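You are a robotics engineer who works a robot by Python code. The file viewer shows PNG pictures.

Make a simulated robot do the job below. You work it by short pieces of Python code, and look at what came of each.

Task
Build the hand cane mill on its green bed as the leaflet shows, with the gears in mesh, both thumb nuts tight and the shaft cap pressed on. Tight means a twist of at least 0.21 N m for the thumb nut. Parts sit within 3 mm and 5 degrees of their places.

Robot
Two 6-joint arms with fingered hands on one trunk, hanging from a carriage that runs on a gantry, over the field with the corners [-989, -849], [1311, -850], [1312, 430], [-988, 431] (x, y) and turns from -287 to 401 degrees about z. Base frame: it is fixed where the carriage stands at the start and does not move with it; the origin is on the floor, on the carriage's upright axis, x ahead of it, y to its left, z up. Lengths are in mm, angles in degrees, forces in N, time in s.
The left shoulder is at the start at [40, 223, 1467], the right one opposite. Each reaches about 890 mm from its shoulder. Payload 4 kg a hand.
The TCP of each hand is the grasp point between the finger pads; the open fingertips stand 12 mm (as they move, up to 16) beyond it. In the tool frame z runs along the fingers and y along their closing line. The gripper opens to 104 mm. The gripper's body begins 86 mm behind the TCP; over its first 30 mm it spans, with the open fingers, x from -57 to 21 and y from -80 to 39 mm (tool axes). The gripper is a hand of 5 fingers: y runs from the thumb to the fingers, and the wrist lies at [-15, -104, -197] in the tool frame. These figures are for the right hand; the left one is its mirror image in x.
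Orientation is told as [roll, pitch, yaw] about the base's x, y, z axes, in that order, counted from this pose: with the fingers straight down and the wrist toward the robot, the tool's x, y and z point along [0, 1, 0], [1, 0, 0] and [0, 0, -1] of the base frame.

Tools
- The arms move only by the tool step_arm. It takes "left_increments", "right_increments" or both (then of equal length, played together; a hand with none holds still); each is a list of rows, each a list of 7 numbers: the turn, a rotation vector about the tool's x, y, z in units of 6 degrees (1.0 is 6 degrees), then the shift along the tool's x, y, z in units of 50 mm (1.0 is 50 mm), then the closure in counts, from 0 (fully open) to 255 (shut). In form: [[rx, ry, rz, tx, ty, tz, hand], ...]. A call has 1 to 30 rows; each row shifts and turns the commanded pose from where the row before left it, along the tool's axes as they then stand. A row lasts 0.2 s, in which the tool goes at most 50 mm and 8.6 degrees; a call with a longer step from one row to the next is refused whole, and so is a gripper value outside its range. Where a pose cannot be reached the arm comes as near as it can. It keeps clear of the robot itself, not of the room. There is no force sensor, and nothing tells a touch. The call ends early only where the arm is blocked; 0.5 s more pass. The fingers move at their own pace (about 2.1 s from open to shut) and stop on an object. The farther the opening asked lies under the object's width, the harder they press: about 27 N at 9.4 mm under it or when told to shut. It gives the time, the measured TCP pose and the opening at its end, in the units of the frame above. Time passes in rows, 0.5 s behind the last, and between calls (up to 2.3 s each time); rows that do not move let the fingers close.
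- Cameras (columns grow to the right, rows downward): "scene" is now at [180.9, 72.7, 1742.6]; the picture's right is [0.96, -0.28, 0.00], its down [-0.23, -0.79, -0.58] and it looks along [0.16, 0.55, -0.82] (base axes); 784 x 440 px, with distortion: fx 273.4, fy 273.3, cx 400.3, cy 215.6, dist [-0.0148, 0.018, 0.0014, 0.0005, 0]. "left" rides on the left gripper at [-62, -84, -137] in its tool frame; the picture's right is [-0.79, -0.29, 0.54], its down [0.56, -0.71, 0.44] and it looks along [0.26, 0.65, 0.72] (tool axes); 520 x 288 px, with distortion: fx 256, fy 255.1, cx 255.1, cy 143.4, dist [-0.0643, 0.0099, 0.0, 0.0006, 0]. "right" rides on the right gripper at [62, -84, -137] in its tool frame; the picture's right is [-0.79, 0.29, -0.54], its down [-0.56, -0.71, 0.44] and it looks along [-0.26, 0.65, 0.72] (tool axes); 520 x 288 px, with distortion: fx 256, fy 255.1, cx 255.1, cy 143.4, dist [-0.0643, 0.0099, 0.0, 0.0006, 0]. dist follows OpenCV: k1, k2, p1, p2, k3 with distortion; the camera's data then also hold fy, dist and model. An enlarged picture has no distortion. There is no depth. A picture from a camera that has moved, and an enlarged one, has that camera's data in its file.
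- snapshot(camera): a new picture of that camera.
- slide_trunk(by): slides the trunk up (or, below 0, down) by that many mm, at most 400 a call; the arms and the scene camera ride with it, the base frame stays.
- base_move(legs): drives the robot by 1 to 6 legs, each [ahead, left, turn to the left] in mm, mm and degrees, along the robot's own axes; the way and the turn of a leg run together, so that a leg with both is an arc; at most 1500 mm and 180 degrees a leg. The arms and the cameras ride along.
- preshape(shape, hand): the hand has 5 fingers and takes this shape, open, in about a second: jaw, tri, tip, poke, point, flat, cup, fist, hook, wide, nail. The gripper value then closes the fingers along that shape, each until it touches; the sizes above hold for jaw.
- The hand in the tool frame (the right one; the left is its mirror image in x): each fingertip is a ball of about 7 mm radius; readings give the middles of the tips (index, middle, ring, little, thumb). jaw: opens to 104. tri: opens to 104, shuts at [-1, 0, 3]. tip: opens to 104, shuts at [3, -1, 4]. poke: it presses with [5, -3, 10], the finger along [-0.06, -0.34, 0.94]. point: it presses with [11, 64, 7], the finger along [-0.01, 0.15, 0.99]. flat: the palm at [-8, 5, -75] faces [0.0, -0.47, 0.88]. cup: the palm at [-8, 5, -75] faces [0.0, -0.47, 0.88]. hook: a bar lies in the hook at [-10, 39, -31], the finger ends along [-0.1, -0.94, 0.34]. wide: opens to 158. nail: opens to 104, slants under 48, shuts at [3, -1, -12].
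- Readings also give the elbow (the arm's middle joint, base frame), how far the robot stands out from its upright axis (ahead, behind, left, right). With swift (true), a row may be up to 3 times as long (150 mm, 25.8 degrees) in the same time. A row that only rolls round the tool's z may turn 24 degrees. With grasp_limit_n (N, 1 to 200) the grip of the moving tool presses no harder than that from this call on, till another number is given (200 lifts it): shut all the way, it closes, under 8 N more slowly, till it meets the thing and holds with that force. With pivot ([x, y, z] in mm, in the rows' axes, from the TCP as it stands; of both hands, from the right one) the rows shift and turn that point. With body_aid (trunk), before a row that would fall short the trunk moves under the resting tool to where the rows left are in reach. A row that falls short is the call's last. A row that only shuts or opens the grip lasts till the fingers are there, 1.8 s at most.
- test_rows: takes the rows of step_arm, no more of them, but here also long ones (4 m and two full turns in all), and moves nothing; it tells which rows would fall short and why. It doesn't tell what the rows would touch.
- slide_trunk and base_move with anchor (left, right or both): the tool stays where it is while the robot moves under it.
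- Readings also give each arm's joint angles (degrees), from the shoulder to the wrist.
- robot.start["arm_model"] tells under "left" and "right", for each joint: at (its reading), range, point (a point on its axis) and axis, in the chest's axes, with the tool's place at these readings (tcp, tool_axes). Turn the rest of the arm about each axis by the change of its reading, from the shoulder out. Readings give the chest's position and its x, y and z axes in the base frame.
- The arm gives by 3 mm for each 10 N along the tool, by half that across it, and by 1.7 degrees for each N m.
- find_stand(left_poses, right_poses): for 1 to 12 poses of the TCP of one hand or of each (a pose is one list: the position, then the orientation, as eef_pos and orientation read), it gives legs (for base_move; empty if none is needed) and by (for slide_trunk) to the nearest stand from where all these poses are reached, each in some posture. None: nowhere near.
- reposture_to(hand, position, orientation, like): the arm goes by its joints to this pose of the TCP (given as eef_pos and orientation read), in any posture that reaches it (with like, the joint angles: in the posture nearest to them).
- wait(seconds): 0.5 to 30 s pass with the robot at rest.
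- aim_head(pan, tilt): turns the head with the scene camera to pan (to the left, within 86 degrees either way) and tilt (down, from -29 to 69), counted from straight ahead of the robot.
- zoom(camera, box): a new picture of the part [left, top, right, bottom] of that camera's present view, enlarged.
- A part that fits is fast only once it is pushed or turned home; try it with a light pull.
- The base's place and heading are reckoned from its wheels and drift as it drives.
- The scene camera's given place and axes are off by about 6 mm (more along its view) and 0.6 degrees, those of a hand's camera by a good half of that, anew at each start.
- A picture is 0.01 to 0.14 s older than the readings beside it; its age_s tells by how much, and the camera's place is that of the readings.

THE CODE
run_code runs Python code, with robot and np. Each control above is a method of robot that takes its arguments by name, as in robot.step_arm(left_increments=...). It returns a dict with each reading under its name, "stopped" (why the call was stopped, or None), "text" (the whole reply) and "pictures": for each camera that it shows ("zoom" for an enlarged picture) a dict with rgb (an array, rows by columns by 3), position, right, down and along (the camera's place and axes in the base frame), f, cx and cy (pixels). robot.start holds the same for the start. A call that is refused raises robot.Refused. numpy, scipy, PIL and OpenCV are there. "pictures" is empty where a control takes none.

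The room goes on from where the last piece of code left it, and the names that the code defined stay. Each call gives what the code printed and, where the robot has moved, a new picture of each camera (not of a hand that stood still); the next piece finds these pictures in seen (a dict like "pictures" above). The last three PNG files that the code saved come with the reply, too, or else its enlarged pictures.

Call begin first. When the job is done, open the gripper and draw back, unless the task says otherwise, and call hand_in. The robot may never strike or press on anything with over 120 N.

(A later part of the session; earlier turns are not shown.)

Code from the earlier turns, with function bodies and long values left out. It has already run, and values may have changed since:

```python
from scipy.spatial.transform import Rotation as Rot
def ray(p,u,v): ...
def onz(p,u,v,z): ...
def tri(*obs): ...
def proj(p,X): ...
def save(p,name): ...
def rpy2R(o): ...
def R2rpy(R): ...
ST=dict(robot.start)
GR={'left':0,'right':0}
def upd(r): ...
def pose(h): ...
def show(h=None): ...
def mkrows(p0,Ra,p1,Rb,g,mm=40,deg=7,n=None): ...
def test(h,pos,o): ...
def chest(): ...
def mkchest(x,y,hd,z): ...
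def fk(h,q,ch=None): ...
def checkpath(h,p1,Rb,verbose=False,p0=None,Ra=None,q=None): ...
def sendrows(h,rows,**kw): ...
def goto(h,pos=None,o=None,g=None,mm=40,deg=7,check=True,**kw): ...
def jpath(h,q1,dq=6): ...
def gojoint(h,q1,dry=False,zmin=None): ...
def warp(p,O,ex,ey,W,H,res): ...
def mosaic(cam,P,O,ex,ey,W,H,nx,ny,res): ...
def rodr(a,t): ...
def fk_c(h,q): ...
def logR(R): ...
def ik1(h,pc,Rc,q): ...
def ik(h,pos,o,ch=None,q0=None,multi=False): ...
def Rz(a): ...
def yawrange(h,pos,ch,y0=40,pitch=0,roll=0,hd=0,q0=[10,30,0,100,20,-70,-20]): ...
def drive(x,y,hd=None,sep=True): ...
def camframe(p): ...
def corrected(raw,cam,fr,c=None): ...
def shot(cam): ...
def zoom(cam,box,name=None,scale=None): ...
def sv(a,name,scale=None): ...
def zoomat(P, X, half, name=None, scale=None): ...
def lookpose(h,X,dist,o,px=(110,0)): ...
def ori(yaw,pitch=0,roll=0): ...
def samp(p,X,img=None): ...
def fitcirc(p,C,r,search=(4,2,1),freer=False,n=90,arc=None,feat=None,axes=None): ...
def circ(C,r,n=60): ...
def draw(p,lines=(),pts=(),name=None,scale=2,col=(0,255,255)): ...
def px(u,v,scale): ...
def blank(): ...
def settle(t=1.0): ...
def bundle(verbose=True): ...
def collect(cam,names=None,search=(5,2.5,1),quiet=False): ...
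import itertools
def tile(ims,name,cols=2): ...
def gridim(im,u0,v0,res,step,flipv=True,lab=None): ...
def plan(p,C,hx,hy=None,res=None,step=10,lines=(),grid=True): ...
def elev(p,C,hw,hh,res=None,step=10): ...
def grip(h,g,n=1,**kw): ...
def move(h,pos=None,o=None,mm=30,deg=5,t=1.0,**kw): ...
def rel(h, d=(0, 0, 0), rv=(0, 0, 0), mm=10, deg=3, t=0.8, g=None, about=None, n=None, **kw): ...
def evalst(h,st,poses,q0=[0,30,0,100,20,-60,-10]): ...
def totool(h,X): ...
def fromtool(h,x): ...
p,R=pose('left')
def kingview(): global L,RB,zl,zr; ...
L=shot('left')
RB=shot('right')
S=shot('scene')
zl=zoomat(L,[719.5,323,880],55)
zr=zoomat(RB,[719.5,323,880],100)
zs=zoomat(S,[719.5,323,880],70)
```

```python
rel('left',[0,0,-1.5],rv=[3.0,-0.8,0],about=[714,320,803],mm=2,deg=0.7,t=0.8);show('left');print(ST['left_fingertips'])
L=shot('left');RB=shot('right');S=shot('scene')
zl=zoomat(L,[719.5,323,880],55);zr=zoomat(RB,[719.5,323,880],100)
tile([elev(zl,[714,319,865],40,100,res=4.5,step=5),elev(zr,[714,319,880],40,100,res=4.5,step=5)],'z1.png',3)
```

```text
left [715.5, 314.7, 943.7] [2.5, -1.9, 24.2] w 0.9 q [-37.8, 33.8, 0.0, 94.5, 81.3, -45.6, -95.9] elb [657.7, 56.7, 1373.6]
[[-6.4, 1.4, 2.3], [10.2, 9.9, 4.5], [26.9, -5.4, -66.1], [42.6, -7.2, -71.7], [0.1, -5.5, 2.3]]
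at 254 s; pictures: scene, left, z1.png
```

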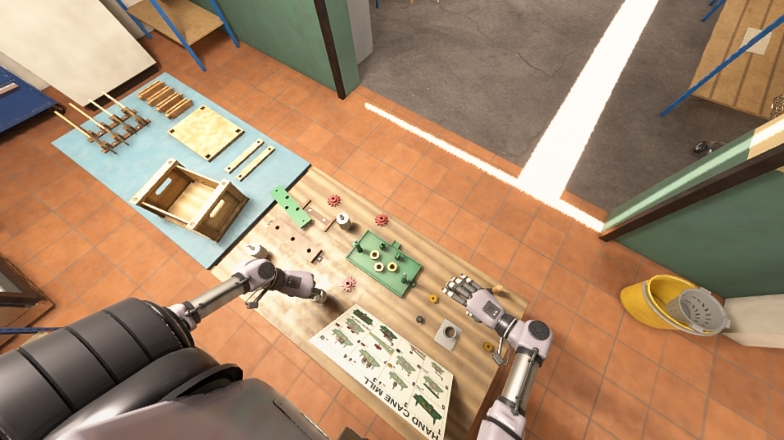

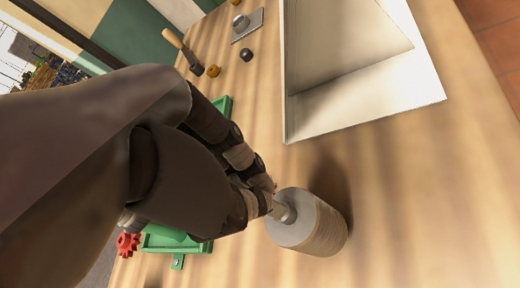

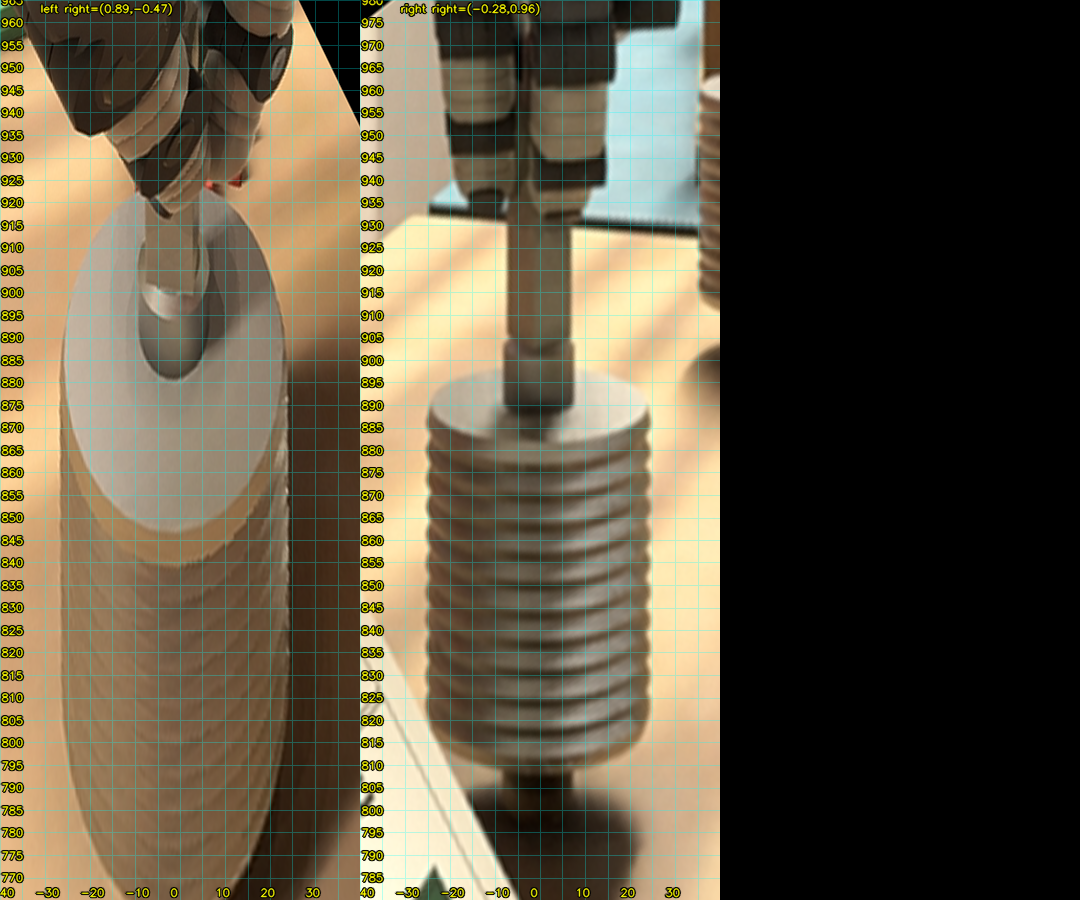

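```python
rows=[[0,0,0,0,0,0,g] for g in (248,242,236,230,224,218,212,205,195,180,160,140)];GR['left']=140
upd(robot.step_arm(left_increments=rows));settle(1.5);show('left')
L=shot('left');RB=shot('right')
zl=zoomat(L,[719.5,323,900],55);zr=zoomat(RB,[719.5,323,880],100)
tile([plan(zl,[714,319,904],30,step=5),elev(zr,[714,319,880],40,100,res=3,step=10)],'z1.png',3)
```

```text
left [716.5, 314.6, 941.8] [2.5, -1.9, 24.2] w 45.4 q [-37.7, 33.6, 0.0, 94.3, 81.2, -45.7, -96.1] elb [656.0, 57.7, 1370.9]
at 260 s; pictures: scene, left, z1.png
```

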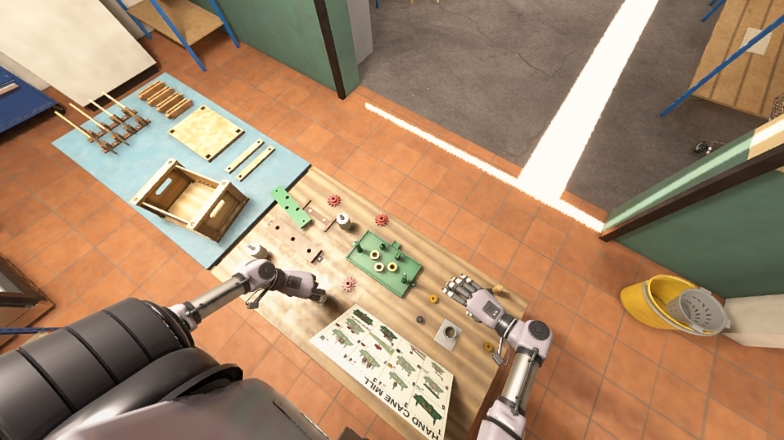

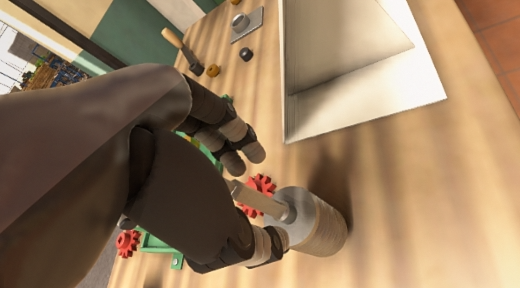

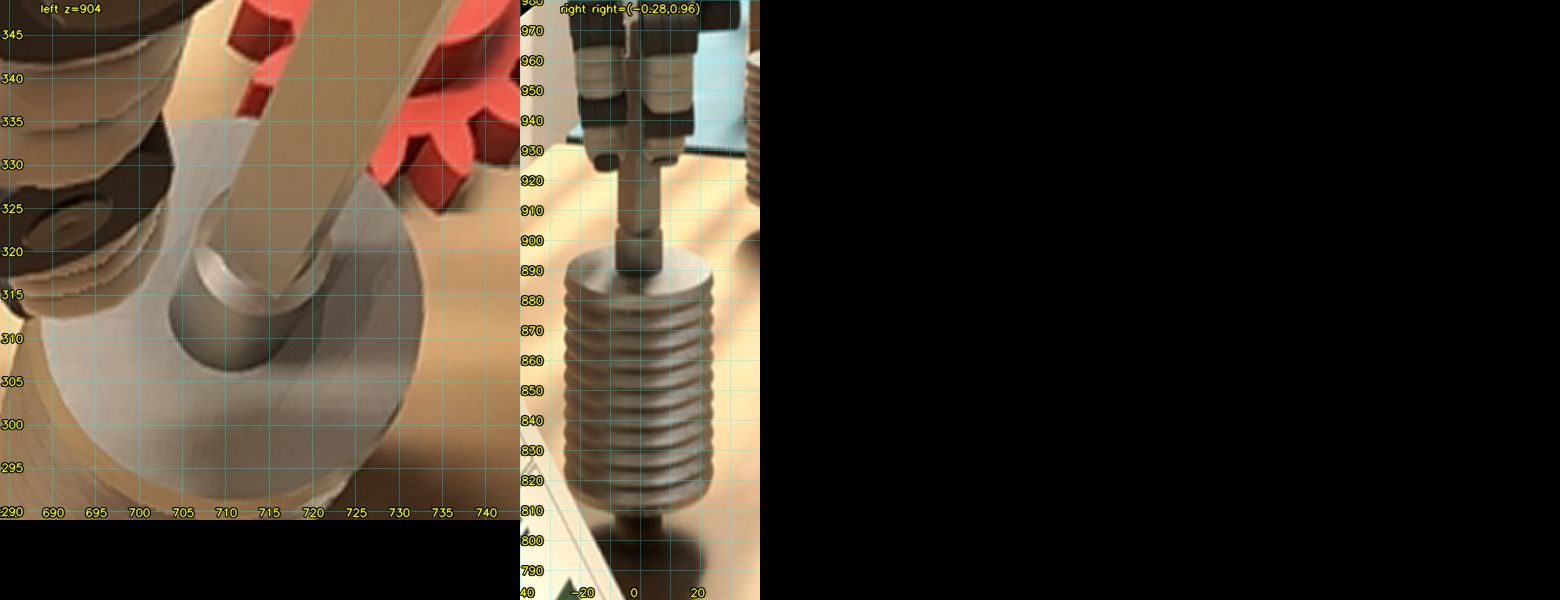

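```python
CMD={}
def sync(h=None):
    for hh in([h] if h else['left','right']): CMD[hh]=pose(hh)
sync()
def applyrows(h,rows):
    p,R=CMD[h]
    for r in rows:
        p=p+R@np.array(r[3:6])*50;R=R@Rot.from_rotvec(np.radians(np.array(r[:3])*6)).as_matrix()
    CMD[h]=(p,R)
def cerr(h):
    p,R=pose(h);return p-CMD[h][0],np.degrees(logR(R@CMD[h][1].T))
def sendrows(h,rows,**kw):
    for i in range(0,len(rows),30):
        r=upd(robot.step_arm(**{h+'_increments':rows[i:i+30]},**kw));applyrows(h,rows[i:i+30])
        extra=[l for l in r['text'].split('\n') if ('short' in l or 'block' in l or 'stopp' in l)]
        if r.get('stopped') or extra:
            print('!!',r.get('stopped'),extra);settle();print('err',cerr(h));sync(h);raise RuntimeError('row fell short')
    return r
def move(h,pos=None,o=None,mm=30,deg=5,t=1.0,g=None,check=True,n=None,quiet=False,**kw):
    p0,Ra=CMD[h]
    p1=p0 if pos is None else np.array(pos,float)
    Rb=Ra if o is None else (rpy2R(o) if np.ndim(o)==1 else o)
    if check:
        ok,mg,q=checkpath(h,p1,Rb)
        if not ok:
            checkpath(h,p1,Rb,True);raise RuntimeError('path not ok')
    if g is not None: GR[h]=g
    r=sendrows(h,mkrows(p0,Ra,p1,Rb,GR[h],mm,deg,n),**kw)
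    if t: settle(t)
    e,a=cerr(h)
    if t and not quiet and(np.linalg.norm(e)>2.5 or np.linalg.norm(a)>0.8): print('err',h,e,a)
    if np.linalg.norm(e)>15: raise RuntimeError('far off')
    return r
def rel(h,d=(0,0,0),rv=(0,0,0),mm=10,deg=3,t=0.8,about=None,**kw):
    p0,Ra=CMD[h];D=Rot.from_rotvec(np.radians(rv)).as_matrix();p1=p0+np.array(d,float)
    if about is not None: a=np.array(about,float);p1=a+D@(p0-a)+np.array(d,float)
    return move(h,p1,D@Ra,mm=mm,deg=deg,t=t,**kw)
def ramp(h,g,step=8,**kw):
    g0=GR[h];n=max(1,int(np.ceil(abs(g-g0)/step)));gs=[int(round(g0+(g-g0)*(i+1)/n)) for i in range(n)]
    GR[h]=g
    for i in range(0,n,29): upd(robot.step_arm(**{h+'_increments':[[0,0,0,0,0,0,x] for x in gs[i:i+29]]+[[0,0,0,0,0,0,gs[i:i+29][-1]]]},**kw))
def w2g(w): return int(round(255*(1-w/104.)))
def trunk(by):
    upd(robot.slide_trunk(by=by));settle();sync()
def st(h): print(h,ST[h+'_eef_pos'],ST[h+'_orientation'],'w',ST[h+'_width'],'err',*cerr(h),'tips',[ST[h+'_fingertips'][i] for i in(0,1,4)])
K=np.array([714.5,320.5])
rel('left',[0,0,70]);st('left')
grip('left',w2g(75),2)
for yw in(0,10,24):
    print(yw,evalst('left',(1071,168,90,1616),[([714,320,1000],ori(yw,0,-28)),([714,320,883],ori(yw,0,-28)),([831,535,1010],ori(yw+36,0,-28)),([831,535,897],ori(yw+36,0,-28))]))
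L=shot('left');zl=zoomat(L,[714,320,900],45)
c=fitcirc(zl,[714.5,320.5,891],24,freer=True,search=(3,1.5,.8));print(c)
tile([plan(zl,[714,320,904],30,step=5),plan(zl,[714,320,891],30,step=5,lines=[circ(c[0],c[1])])],'z1.png',3)
```

```text
err left [-2.6 -0.7  0.9] [0. 0. 0.]
left [713.9, 313.9, 1012.7] [2.5, -1.9, 24.2] w 45.4 err [-2.6 -0.7  0.9] [0. 0. 0.] tips [[-7.8, 29.6, 4.5], [10.9, 29.8, 4.2], [0.0, -30.3, 2.4]]
0 ['16/87', '27/38', '30/87', 'X']
10 ['24/85', '30/38', '38/88', '33/24']
24 ['37/82', '36/41', '40/83', '36/48']
(array([713.9, 321. , 891. ]), np.float64(23.9347228570742), 0.8444444444444444)
at 264 s; pictures: scene, left, z1.png
```

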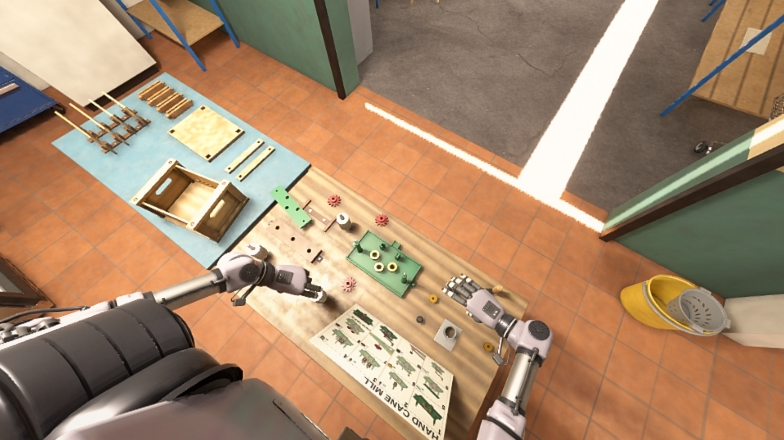

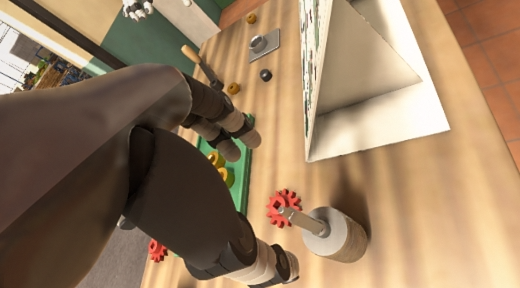

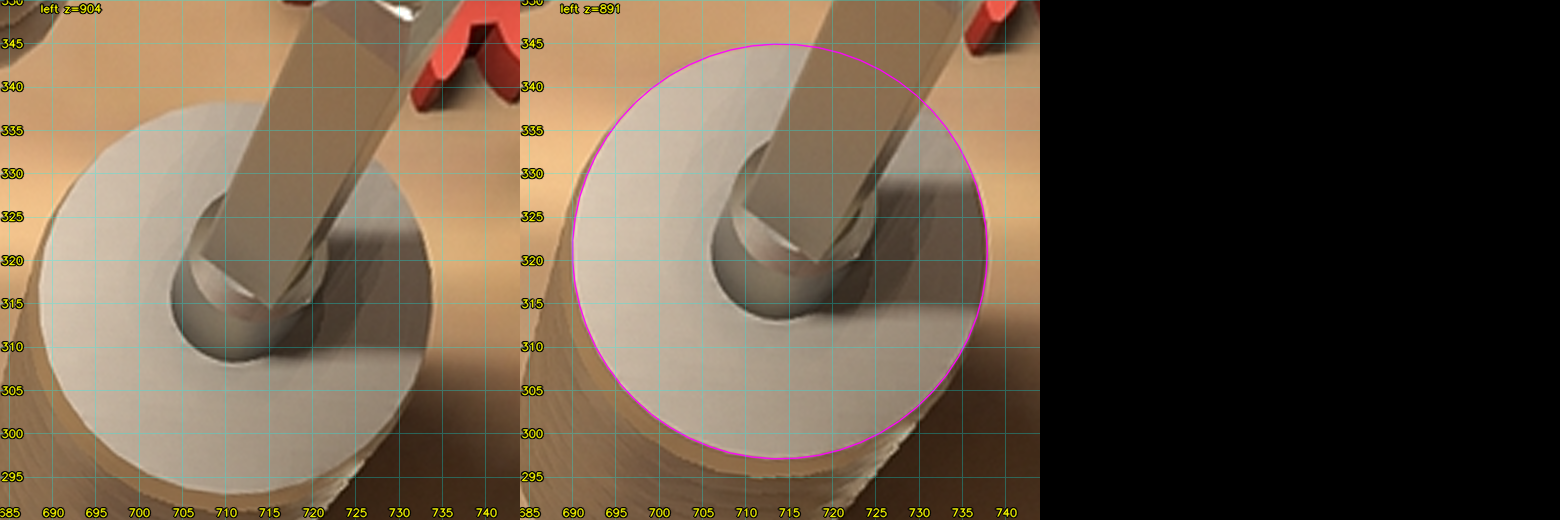

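```python
K=np.array([714,321,878.]);Rg=ori(24,0,-28);Pg=K-Rg@[1.0,0,3.5]
print(evalst('left',(1071,168,90,1586),[(Pg-Rg[:,2]*140,Rg),(Pg,Rg),([831,535,1010],ori(61,0,-28)),([831,535,897],ori(61,0,-28))]))
move('left',Pg-Rg[:,2]*150+[0,0,30],Rg)
trunk(-30)
move('right',[1130,560,1020],ori(172,-32,0))
move('left',Pg-Rg[:,2]*110,Rg,mm=15);grip('left',w2g(80),2);move('left',Pg-Rg[:,2]*40,Rg,mm=10);st('left')
L=shot('left');RB=shot('right');zr=zoomat(RB,[714,321,930],90)
tile([elev(zr,[714,321,930],90,90,res=4)],'z1.png',1)
```

```text
['31/76', '35/61', '42/85', '37/64']
err left [-1.  -2.2  1.8] [0.2 0.1 0. ]
left [707.3, 338.9, 916.2] [-28.2, 0.0, 24.0] w 81.2 err [ 1.2  0.1 -0.7] [-0.2 -0.1  0. ] tips [[-9.9, 47.2, 3.8], [9.1, 46.4, 3.9], [0.4, -47.9, 3.3]]
at 276 s; pictures: scene, left, z1.png
```

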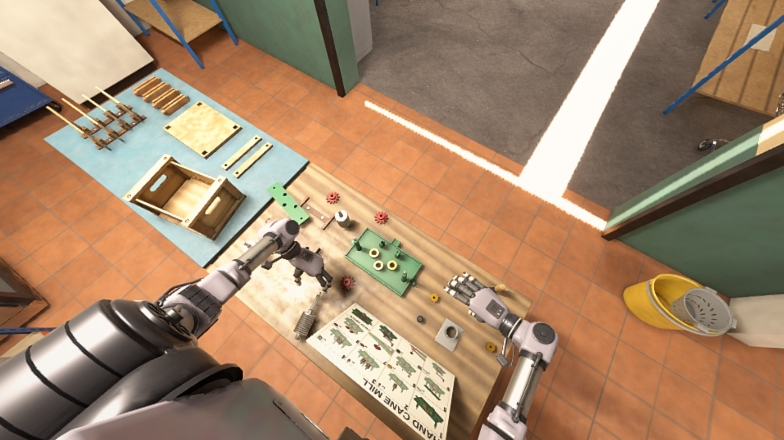

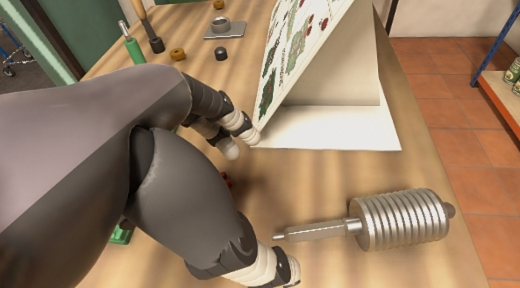

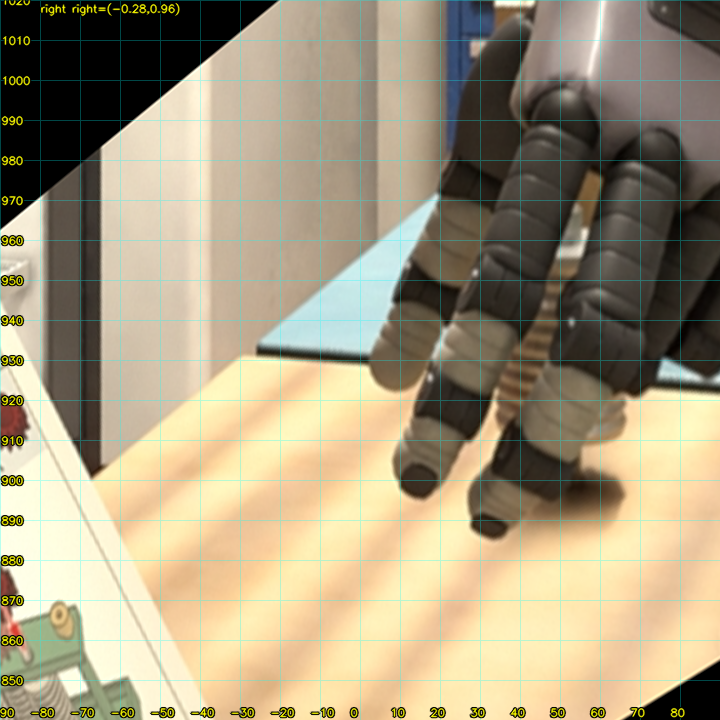

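```python
print(onz(L,275,236,827.5),onz(L,452,210,827.5))
move('left',[690,330,1020],ori(15));st('left')
S=shot('scene');zs=zoomat(S,[735,240,827],130);settle(2);S2=shot('scene');zs2=zoomat(S2,[735,240,827],130)
tile([plan(zs,[745,260,827.5],130,step=20),plan(zs2,[745,260,827.5],130,step=20)],'z1.png')
```

```text
[712.9 331.8 827.5] [749.  167.3 827.5]
left [690.6, 330.3, 1021.7] [-0.3, 0.0, 14.8] w 81.2 err [0.6 0.3 1.7] [-0.3 -0.1 -0.2] tips [[-9.9, 47.2, 3.8], [9.1, 46.4, 3.9], [0.4, -47.9, 3.3]]
at 281 s; pictures: scene, left, z1.png
```

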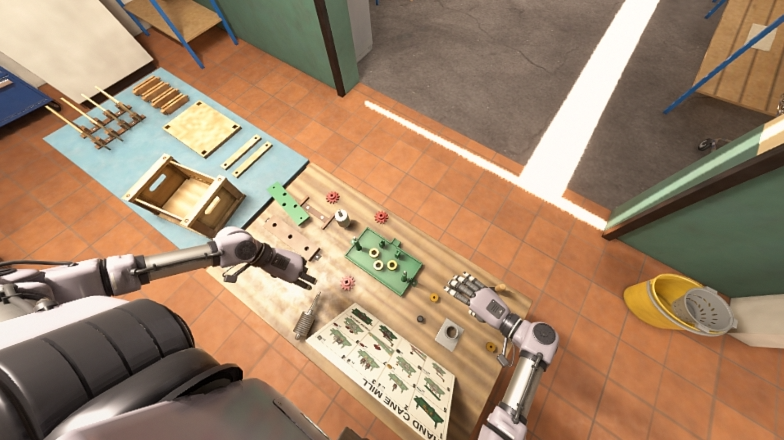

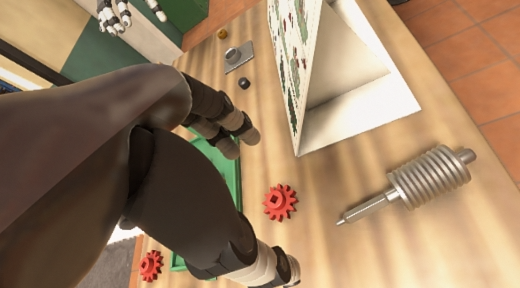

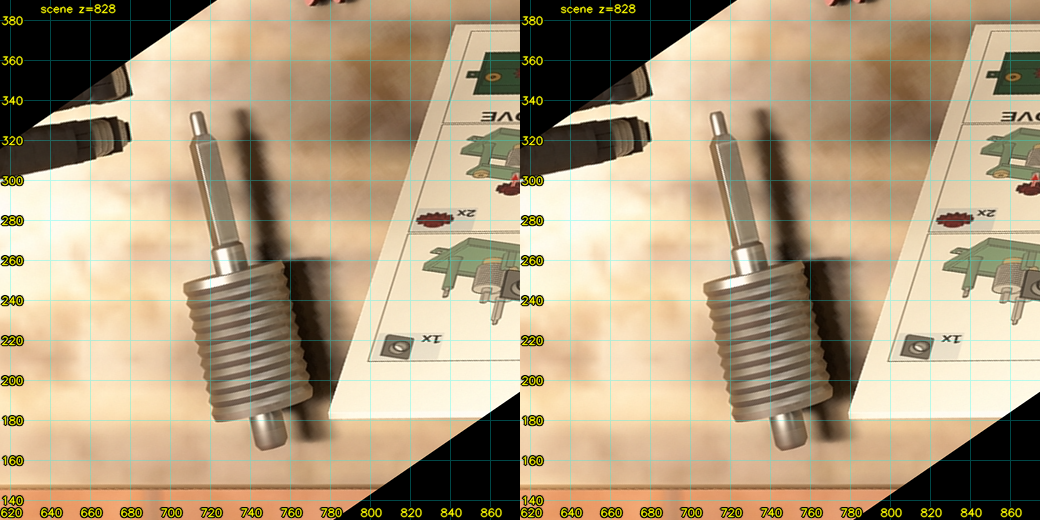

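```python
Q0S=[[0,30,0,100,20,-60,-10],[10,20,0,80,70,-70,-60],[10,20,0,80,-40,-70,40]]
def score(h,st,poses):
    ch=mkchest(*st);sc=999;q=None;qs=[]
    for pos,R in poses:
        best=None
        for q0 in([q] if q is not None else [])+Q0S[:2]:
            s=ik(h,pos,R,ch,q0)
            if s['e']<1 and s['q'][5]<0: best=s;break
        if best is None: return -1,None
        q=best['q'];qs.append(best);sc=min(sc,best['mg'],best['sv']*0.45)
    return sc,qs
def findstance(h,poses,hds=(0,30,60,90),zs=(1480,1560),fxs=(300,400),fys=(200,300,400),top=5):
    c=np.mean([p for p,R in poses],0);out=[];sg=1 if h=='left' else -1
    for hd,z,fx,fy in itertools.product(hds,zs,fxs,fys):
        b=c-Rz(hd)@[fx,sg*fy,0]
        if b[1]>420 or b[0]>1300: continue
        sc,qs=score(h,(b[0],b[1],hd,z),poses)
        if sc>0: out.append((round(sc),(round(b[0]),round(b[1]),hd,z),[s['q'].round().astype(int).tolist() for s in qs],round(min(s['elb'][2] for s in qs))))
    out.sort(key=lambda a:-a[0])
    for o in out[:top]: print(o)
    return out
pk=[([738,219,830],ori(12,0,-45)),([720,290,930],ori(12,0,-45))]
print('right pick');o=findstance('right',pk,hds=(0,30,60),zs=(1400,1480,1560))
for yw in(0,-30):
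    print('right place',yw);o=findstance('right',[([831,535,878],ori(yw,0,45)),([831,535,1020],ori(yw,0,45))],hds=(30,60,90),zs=(1400,1480,1560),top=3)
```

```text
right pick
(18, (183, 108, 60, 1480), [[12, 1, 0, 40, -60, -70, 64], [14, -5, 0, 58, -61, -83, 48]], 1150)
(18, (233, 195, 60, 1560), [[6, 1, 0, 28, -67, -61, 82], [1, -5, 0, 59, -63, -76, 59]], 1217)
(17, (183, 401, 30, 1480), [[-1, 4, 0, 55, -69, -47, 50], [-4, -6, 0, 79, -65, -59, 28]], 1136)
(17, (183, 108, 60, 1400), [[5, 1, 0, 66, -56, -80, 47], [12, -6, 0, 75, -61, -91, 35]], 1060)
(17, (233, 195, 60, 1480), [[-6, 1, 0, 62, -59, -72, 61], [-4, -6, 0, 79, -62, -84, 44]], 1135)
right place 0
(21, (431, 135, 90, 1400), [[-21, 6, 0, 95, -51, -46, 138], [-21, 8, 0, 123, -37, -67, 115]], 1070)
(14, (285, 389, 60, 1400), [[-27, 21, 0, 97, -28, -22, 115], [-36, 40, 0, 125, -16, -44, 121]], 1100)
(14, (431, 135, 90, 1480), [[-16, 7, 0, 75, -66, -37, 158], [-22, 7, 0, 108, -43, -55, 126]], 1144)
right place -30
(21, (285, 389, 60, 1400), [[-21, 6, 0, 95, -51, -46, 138], [-21, 8, 0, 123, -37, -67, 115]], 1070)
(17, (431, 135, 90, 1400), [[-9, -3, 0, 86, -61, -72, 153], [-7, -6, 0, 111, -59, -86, 129]], 1056)
(15, (431, 235, 90, 1400), [[-25, -4, 0, 98, -62, -69, 156], [-25, -8, 0, 125, -60, -81, 131]], 1077)
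at 281 s; pictures: none, as the robot has not moved
```

```python
for al in (60,):
    print('left pick');o=findstance('left',[([738,219,830],ori(12,0,-(90-al))),([725,270,930],ori(12,0,-(90-al)))],hds=(60,90),zs=(1480,1560),top=3)
    print(score('left',(1071,168,90,1586),[([738,219,830],ori(12,0,-(90-al)))]),score('left',(1071,168,90,1520),[([738,219,830],ori(12,0,-(90-al)))]))
    for yw in(-30,0,30):
        print('left place',yw);o=findstance('left',[([831,535,878],ori(yw,0,al)),([831,535,1020],ori(yw,0,al))],hds=(0,30,60,90),zs=(1400,1480),fxs=(400,500,600),fys=(200,300,400),top=2)
```

```text
left pick
(36, (841, -165, 60, 1480), [[-7, 23, 0, 78, 72, -75, -57], [-8, 35, 0, 93, 81, -79, -44]], 1162)
(32, (755, -115, 60, 1480), [[-10, 10, 0, 86, 58, -75, -51], [-9, 20, 0, 102, 65, -82, -36]], 1141)
(28, (705, -202, 60, 1480), [[8, 8, 0, 66, 56, -76, -54], [9, 15, 0, 83, 60, -87, -40]], 1147)
(21.150000000000002, [{'q': array([ -11.1,   20.1,    0. ,   49.9,   64. ,  -78.8, -105. ]), 'e': np.float64(0.0), 'mg': np.float64(36.2), 'sv': 47, 'elb': array([ 729.7,  175.4, 1263.1]), 'wr': array([612.7, 306.5, 993.3])}]) (np.float64(32.5), [{'q': array([-25.5,  25.9,   0. ,  78.5,  69.2, -82.5, -89.7]), 'e': np.float64(0.0), 'mg': np.float64(32.5), 'sv': 83, 'elb': array([ 697.6,  102.3, 1227.5]), 'wr': array([612.7, 306.5, 993.3])}])
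left place -30
(28, (704, -85, 60, 1400), [[10, 6, 0, 81, 63, -47, -136], [9, 7, 0, 106, 49, -61, -112]], 1068)
(26, (791, -135, 60, 1400), [[12, 19, 0, 74, 80, -49, -143], [9, 25, 0, 101, 68, -55, -114]], 1089)
left place 0
(28, (1031, -65, 90, 1400), [[10, 6, 0, 81, 63, -47, -136], [9, 7, 0, 106, 49, -61, -112]], 1068)
(26, (1131, -65, 90, 1400), [[12, 19, 0, 74, 80, -49, -143], [9, 25, 0, 101, 68, -55, -114]], 1089)
left place 30
(22, (1131, -65, 90, 1400), [[5, 4, 0, 83, 31, -24, -100], [5, 5, 0, 106, 18, -46, -83]], 1061)
(21, (511, -111, 30, 1400), [[23, 0, 0, 41, -82, -44, 33], [20, -2, 0, 73, -60, -56, -4]], 1088)
at 281 s; pictures: none, as the robot has not moved
```

```python
al=72
for yw in(-30,-15):
    for stn in[(704,-85,60,1400),(750,-100,60,1400),(850,-60,70,1400),(900,-40,75,1380),(900,-40,75,1420),(1000,-40,90,1400),(1071,0,90,1400),(1071,60,90,1380)]:
        sc,qs=score('left',stn,[([831,535,884],ori(yw,0,al)),([831,535,1000],ori(yw,0,al))])
        sc2,qs2=score('left',stn,[([736,232,830],ori(12,0,-(90-al))),([736,232,1000],ori(12,0,-(90-al)))])
        print(yw,stn,round(sc),qs and (qs[0]['q'].round().tolist(),qs[0]['elb'].round().tolist(),qs[0]['wr'].round().tolist()),'pick',round(sc2))
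```

```text
-30 (704, -85, 60, 1400) 15 ([8.0, 8.0, 0.0, 79.0, 80.0, -41.0, -157.0], [526.0, 151.0, 1066.0], [649.0, 429.0, 959.0]) pick 4
-30 (750, -100, 60, 1400) 12 ([7.0, 15.0, 0.0, 78.0, 88.0, -42.0, -160.0], [535.0, 149.0, 1073.0], [649.0, 429.0, 959.0]) pick 2
-30 (850, -60, 70, 1400) 9 ([4.0, 16.0, 0.0, 82.0, 91.0, -51.0, -163.0], [581.0, 134.0, 1072.0], [649.0, 429.0, 959.0]) pick 0
-30 (900, -40, 75, 1380) 12 ([2.0, 18.0, 0.0, 87.0, 92.0, -55.0, -160.0], [602.0, 124.0, 1054.0], [649.0, 429.0, 959.0]) pick -1
-30 (900, -40, 75, 1420) 2 ([5.0, 17.0, 0.0, 76.0, 95.0, -56.0, -170.0], [614.0, 138.0, 1094.0], [649.0, 429.0, 959.0]) pick 3
-30 (1000, -40, 90, 1400) -1 None pick 14
-30 (1071, 0, 90, 1400) -1 None pick 0
-30 (1071, 60, 90, 1380) 3 ([0.0, 27.0, 0.0, 84.0, 104.0, -70.0, -169.0], [691.0, 130.0, 1074.0], [649.0, 429.0, 959.0]) pick -1
-15 (704, -85, 60, 1400) 18 ([4.0, 0.0, 0.0, 84.0, 62.0, -26.0, -144.0], [556.0, 107.0, 1058.0], [683.0, 385.0, 959.0]) pick 4
-15 (750, -100, 60, 1400) 17 ([2.0, 7.0, 0.0, 85.0, 70.0, -26.0, -145.0], [562.0, 104.0, 1060.0], [683.0, 385.0, 959.0]) pick 2
-15 (850, -60, 70, 1400) 20 ([-2.0, 10.0, 0.0, 90.0, 78.0, -35.0, -152.0], [605.0, 89.0, 1060.0], [683.0, 385.0, 959.0]) pick 0
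-15 (900, -40, 75, 1380) 22 ([-4.0, 12.0, 0.0, 95.0, 78.0, -40.0, -150.0], [627.0, 79.0, 1042.0], [683.0, 385.0, 959.0]) pick -1
-15 (900, -40, 75, 1420) 11 ([-2.0, 12.0, 0.0, 86.0, 87.0, -39.0, -161.0], [632.0, 92.0, 1082.0], [683.0, 385.0, 959.0]) pick 3
-15 (1000, -40, 90, 1400) 8 ([9.0, 10.0, 0.0, 77.0, 85.0, -56.0, -164.0], [716.0, 84.0, 1071.0], [683.0, 385.0, 959.0]) pick 14
-15 (1071, 0, 90, 1400) 5 ([3.0, 21.0, 0.0, 80.0, 98.0, -57.0, -167.0], [726.0, 90.0, 1080.0], [683.0, 385.0, 959.0]) pick 0
-15 (1071, 60, 90, 1380) 10 ([-9.0, 25.0, 0.0, 95.0, 100.0, -51.0, -163.0], [700.0, 82.0, 1068.0], [683.0, 385.0, 959.0]) pick -1
at 281 s; pictures: none, as the robot has not moved
```

```python
def gojoint(h,q1,dry=False,zmin=None,dq=5):
    ps=jpath(h,q1,dq)
    zs=min(p[0][2] for p in ps)
    if dry:
        for p in ps[::3]+[ps[-1]]: print(p[0].round(),R2rpy(p[1]).round(),'elb',p[2][3].round())
        return
    if zmin is not None and zs<zmin: raise RuntimeError(f'too low {zs}')
    rows=[];ps[0]=(CMD[h][0],CMD[h][1])
    for a,b in zip(ps[:-1],ps[1:]): rows+=mkrows(a[0],a[1],b[0],b[1],GR[h],40,7)
    r=sendrows(h,rows);settle()
    e=np.array(ST[h+'_joint angles'])-q1
    if np.abs(e).max()>5: print('joint err',e)
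    return r
QT=np.array([-15,50,0,120,25,-60,10.]);print(fk_c('right',QT)[0],fk_c('right',QT)[2][3])
gojoint('right',QT,zmin=1000);show('right')
u=np.array([713-749.5,334-166,0]);u/=np.linalg.norm(u);yawK=np.degrees(np.arctan2(-u[0],u[1]));print(yawK)
stub=np.array([749.5,166,827.5]);G=stub+u*(88-23);Rg=ori(yawK,0,-18);Pg=G-Rg@[1,0,3.5];print(G,Pg)
trunk(-56);print(CMD['left'][0])
move('left',Pg+[0,0,110],Rg);grip('left',w2g(76),2);settle();st('left')
L=shot('left');zl=zoomat(L,G,75)
tile([plan(zl,[738,235,827.5],70,step=10,lines=[[stub,stub+u*170]])],'z1.png',1)
```

```text
[ 441.7 -461.  -381.6] [  12.  -486.5 -221.5]
right [1533.3, 611.5, 1203.3] [-16.5, -0.9, 102.4] w 103.9 q [-13.8, 49.2, 0.0, 119.3, 26.0, -60.9, 8.4] elb [1553.3, 183.1, 1360.0]
12.257694056667704
[735.7 229.5 827.5] [735.7 229.6 831.1]
[692.1 331.  965. ]
left [735.4, 229.0, 941.8] [-17.6, 0.1, 12.3] w 76.8 err [-0.3 -0.6  0.7] [0.4 0.2 0. ] tips [[-9.6, 44.0, 3.3], [10.1, 45.8, 4.4], [0.0, -46.2, 3.1]]
at 293 s; pictures: scene, right, left, z1.png
```

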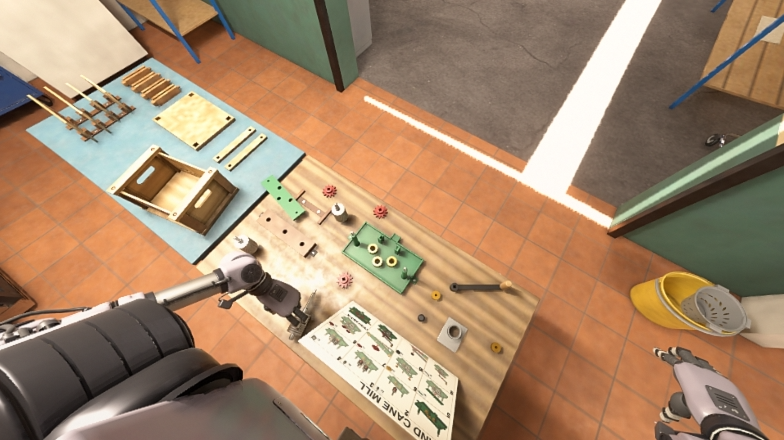

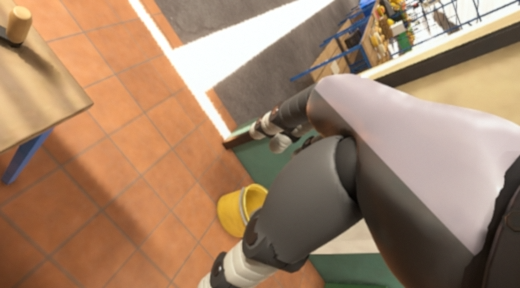

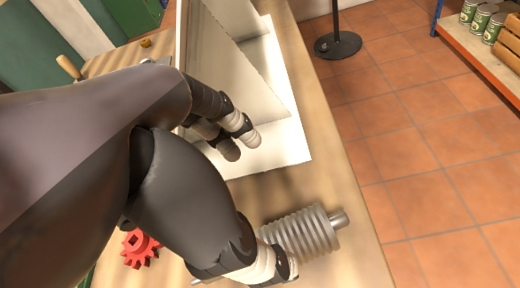

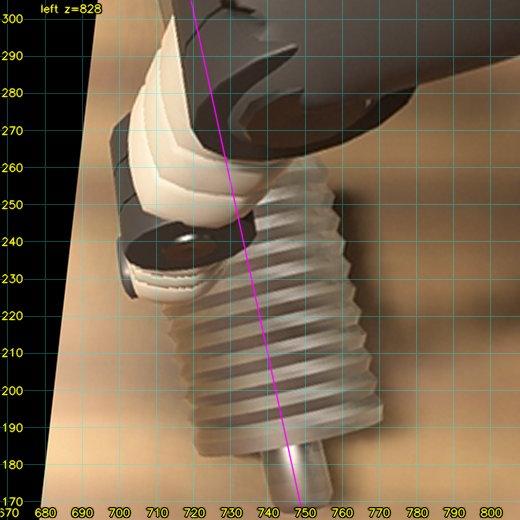

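```python
move('left',Pg+[0,0,30],Rg,mm=15);move('left',Pg+[0,0,-1],Rg,mm=6);st('left')
L=shot('left');zl=zoomat(L,G,60,'z1.png',1.6);S=shot('scene');zs=zoomat(S,G,80,'z2.png')
```

```text
left [734.7, 229.8, 830.2] [-17.6, 0.1, 12.3] w 76.8 err [-1.   0.2  0.1] [0.4 0.2 0. ] tips [[-9.6, 44.0, 3.3], [10.1, 45.8, 4.4], [0.0, -46.2, 3.1]]
at 299 s; pictures: scene, left, z1.png, z2.png
```

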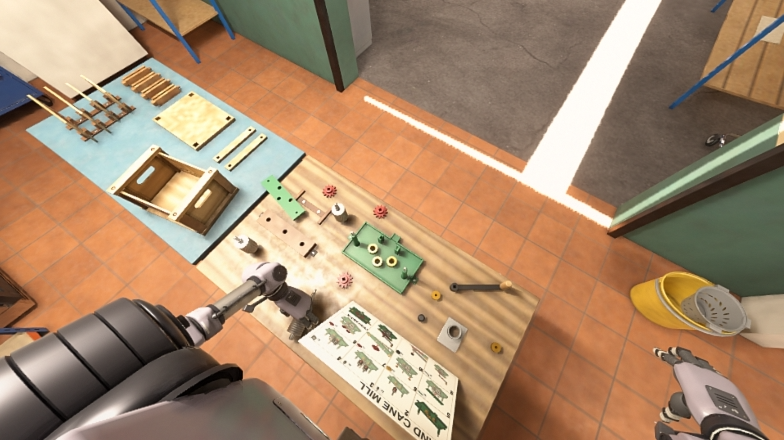

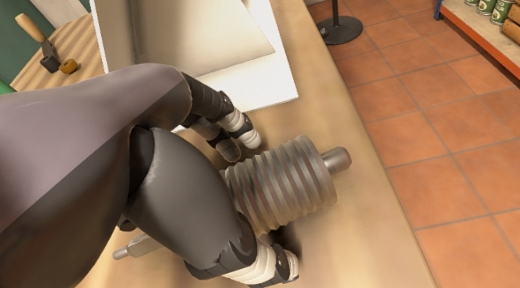

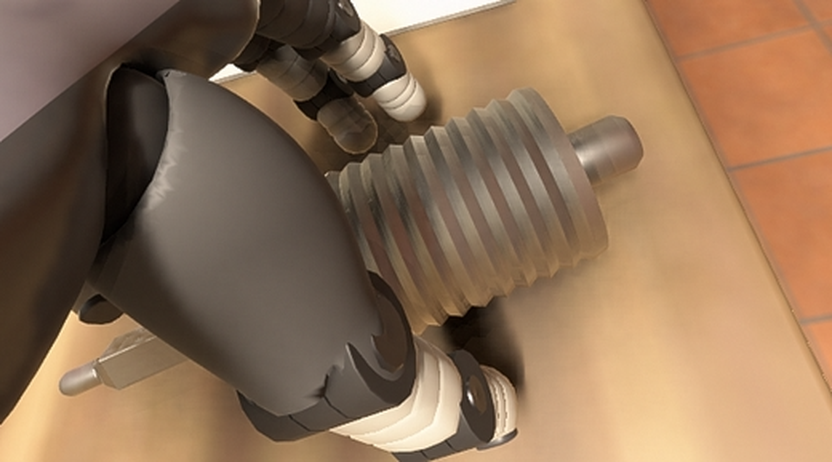

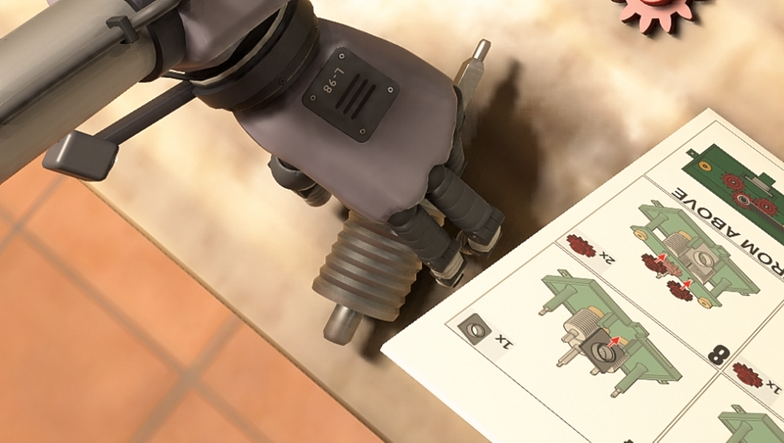

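```python
ramp('left',w2g(52),10);ramp('left',w2g(37),5,grasp_limit_n=26);settle();st('left')
L1=shot('left');z1=zoomat(L1,G,60)
rel('left',[0,0,20],mm=4);st('left');settle(1)
L2=shot('left');z2=zoomat(L2,G+[0,0,20],60);tile([z1['rgb'],z2['rgb']],'z1.png')
```

```text
left [734.9, 229.8, 830.1] [-17.6, 0.1, 12.3] w 41.9 err [-0.8  0.2 -0. ] [0.4 0.2 0. ] tips [[-8.4, 29.1, 3.8], [9.8, 29.5, 3.8], [-0.5, -28.5, 2.5]]
left [734.7, 229.5, 849.7] [-17.5, 0.0, 12.3] w 31.2 err [-1.  -0.1 -0.4] [0.5 0.1 0. ] tips [[-7.0, 21.7, 3.8], [10.0, 22.6, 4.3], [-0.4, -22.3, 1.7]]
at 307 s; pictures: scene, left, z1.png
```

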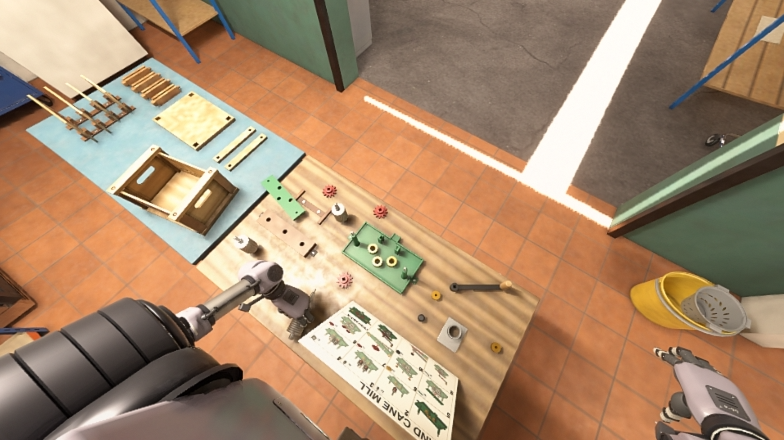

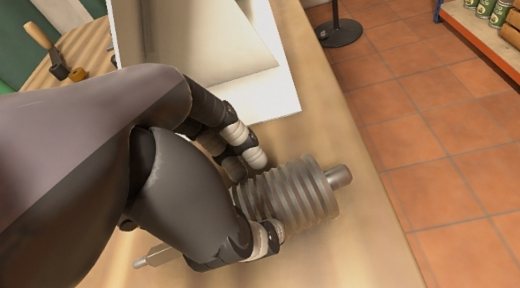

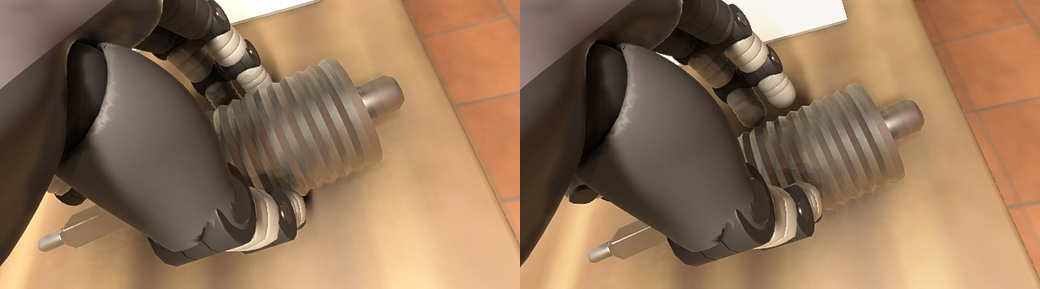

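```python
ramp('left',w2g(78),20);settle()
L=shot('left');zl=zoomat(L,G,75)
tile([plan(zl,[738,225,827.5],70,step=10,lines=[[stub,stub+u*170]])],'z1.png',1)
```

```text
at 311 s; pictures: scene, left, z1.png
```

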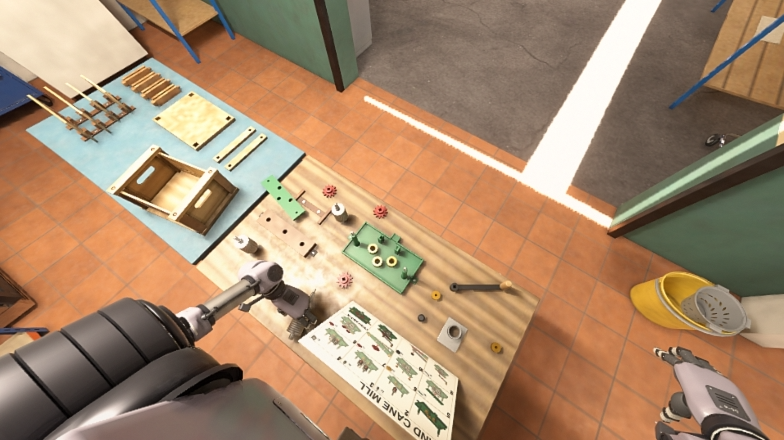

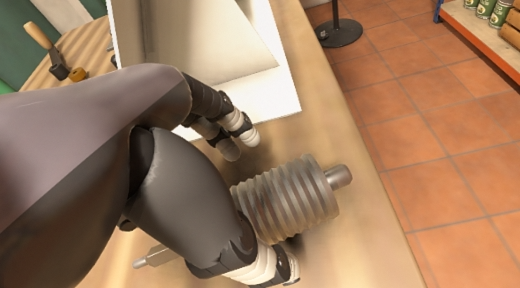

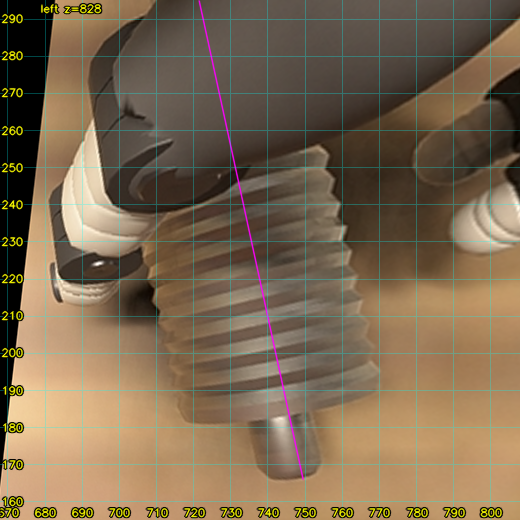

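```python
stub=np.array([746,166.5,826]);G=stub+u*(88-24);Pg=G-Rg@[1,0,3.5]+[0,0,-8];print(Pg)
move('left',[Pg[0],Pg[1],845],Rg,mm=6);move('left',Pg,Rg,mm=5);st('left')
ramp('left',w2g(52),10);grip('left',255,4,grasp_limit_n=200);settle();st('left')
L1=shot('left');z1=zoomat(L1,G,60)
rel('left',[0,0,20],mm=4);st('left');settle(1)
L2=shot('left');z2=zoomat(L2,G+[0,0,20],60);tile([z1['rgb'],z2['rgb']],'z1.png')
```

```text
[732.4 229.2 821.6]
left [732.3, 229.4, 821.7] [-17.6, 0.1, 12.3] w 80.1 err [-0.1  0.2  0.1] [0.4 0.2 0. ] tips [[-9.7, 45.7, 3.8], [10.0, 46.2, 4.2], [0.3, -46.4, 3.6]]
left [732.7, 229.3, 821.4] [-17.6, 0.1, 12.3] w 38.6 err [ 0.3  0.1 -0.2] [0.4 0.2 0. ] tips [[-7.8, 30.5, 4.2], [10.2, 28.8, 3.9], [0.3, -27.6, 3.2]]
left [733.2, 228.1, 842.2] [-17.9, -0.2, 12.4] w 37.2 err [ 0.8 -1.1  0.6] [ 0.1 -0.2  0.1] tips [[-7.8, 30.5, 4.2], [10.3, 27.3, 4.2], [0.3, -27.6, 3.2]]
at 325 s; pictures: scene, left, z1.png
```

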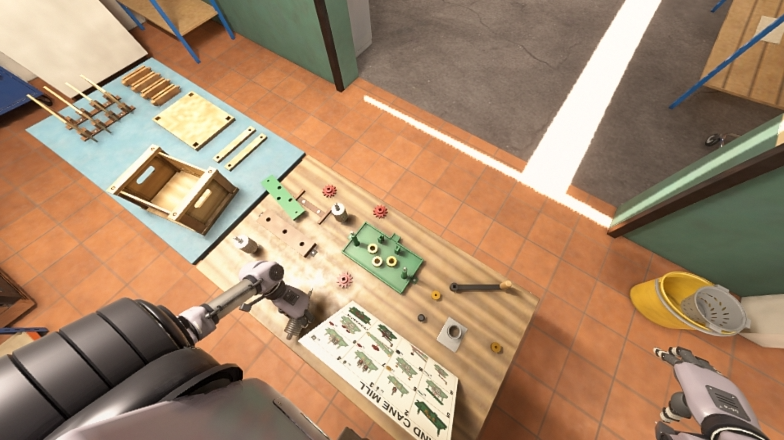

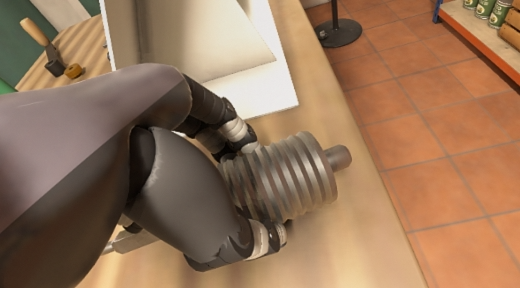

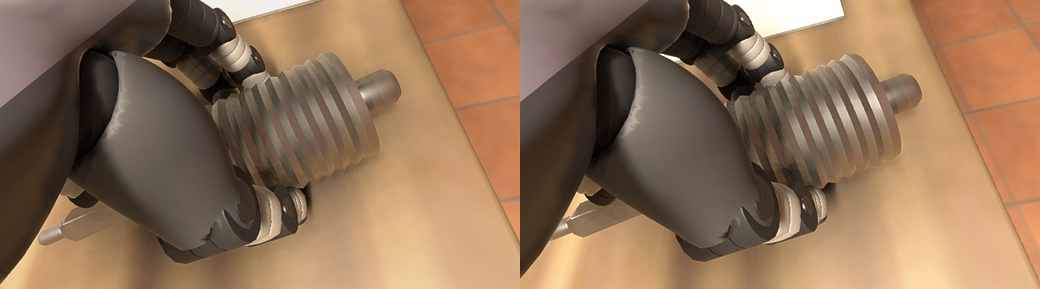

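```python
settle(5);L3=shot('left');z3=zoomat(L3,G+[0,0,20],60);st('left')
tile([z2['rgb'],z3['rgb']],'z1.png')
def simpath(h,keys,q=None,n=8,verbose=True):
    q=np.array(ST[h+'_joint angles']) if q is None else q
    for (s0,p0,Ra),(s1,p1,Rb) in zip(keys[:-1],keys[1:]):
        rv=logR(Ra.T@Rb);mg=999;svm=999;em=0;dqm=0;ez=9999
        for i in range(1,n+1):
            f=i/n;s=ik(h,np.array(p0)*(1-f)+np.array(p1)*f,Ra@Rot.from_rotvec(rv*f).as_matrix(),mkchest(*(np.array(s0)*(1-f)+np.array(s1)*f)),q)
            dqm=max(dqm,np.abs(s['q']-q).max());q=s['q'];mg=min(mg,s['mg']);svm=min(svm,s['sv']);em=max(em,s['e'])
        print('seg mg',mg,'sv',svm,'e',em,'dq',round(dqm),q.round(),'elb',s['elb'].round(),'wr',s['wr'].round())
    return q
sA=(1071,168,90,1530);sB=(850,-60,70,1530);sC=(850,-60,70,1400)
PH=np.array([640,290,880.]);RH=ori(12,0,-18)
simpath('left',[(sA,*CMD['left']),(sA,PH,RH),(sB,PH,RH),(sC,PH,RH),(sC,[680,330,920],ori(0,0,20)),(sC,[720,400,930],ori(-15,0,72)),(sC,[800,480,930],ori(-15,0,72)),(sC,[831,535,884],ori(-15,0,72))]);
```

```text
left [733.2, 228.0, 842.1] [-17.9, -0.2, 12.4] w 37.2 err [ 0.8 -1.2  0.5] [ 0.1 -0.2  0.1] tips [[-7.8, 30.5, 4.2], [10.3, 27.3, 4.2], [0.3, -27.6, 3.2]]
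seg mg 34.1 sv 73 e 0 dq 2 [-25.  41.   0.  79.  84. -76. -96.] elb [ 623.  126. 1280.] wr [ 522.  342. 1063.]
seg mg 40.1 sv 77 e 0 dq 5 [-14.  26.   0.  86.  70. -72. -68.] elb [ 495.   64. 1224.] wr [ 522.  342. 1063.]
seg mg 30.0 sv 69 e 0 dq 4 [-26.  45.   0. 114.  79. -67. -46.] elb [ 398.   63. 1168.] wr [ 522.  342. 1063.]
seg mg 13.0 sv 58 e 0 dq 4 [-34.  36.   0. 131.  48. -54. -60.] elb [ 421.   -2. 1151.] wr [ 576.  277. 1111.]
seg mg 13.3 sv 20 e 0 dq 24 [ -33.   33.    0.  117.  101.  -19. -156.] elb [ 433.   -7. 1142.] wr [ 572.  250. 1005.]
seg mg 21.0 sv 25 e 0 dq 7 [ -15.   13.    0.  109.   71.  -34. -139.] elb [ 560.   28. 1069.] wr [ 652.  330. 1005.]
seg mg 19.9 sv 45 e 0 dq 3 [  -2.   10.    0.   90.   78.  -35. -152.] elb [ 605.   89. 1060.] wr [683. 385. 959.]
at 330 s; pictures: scene, z1.png
```

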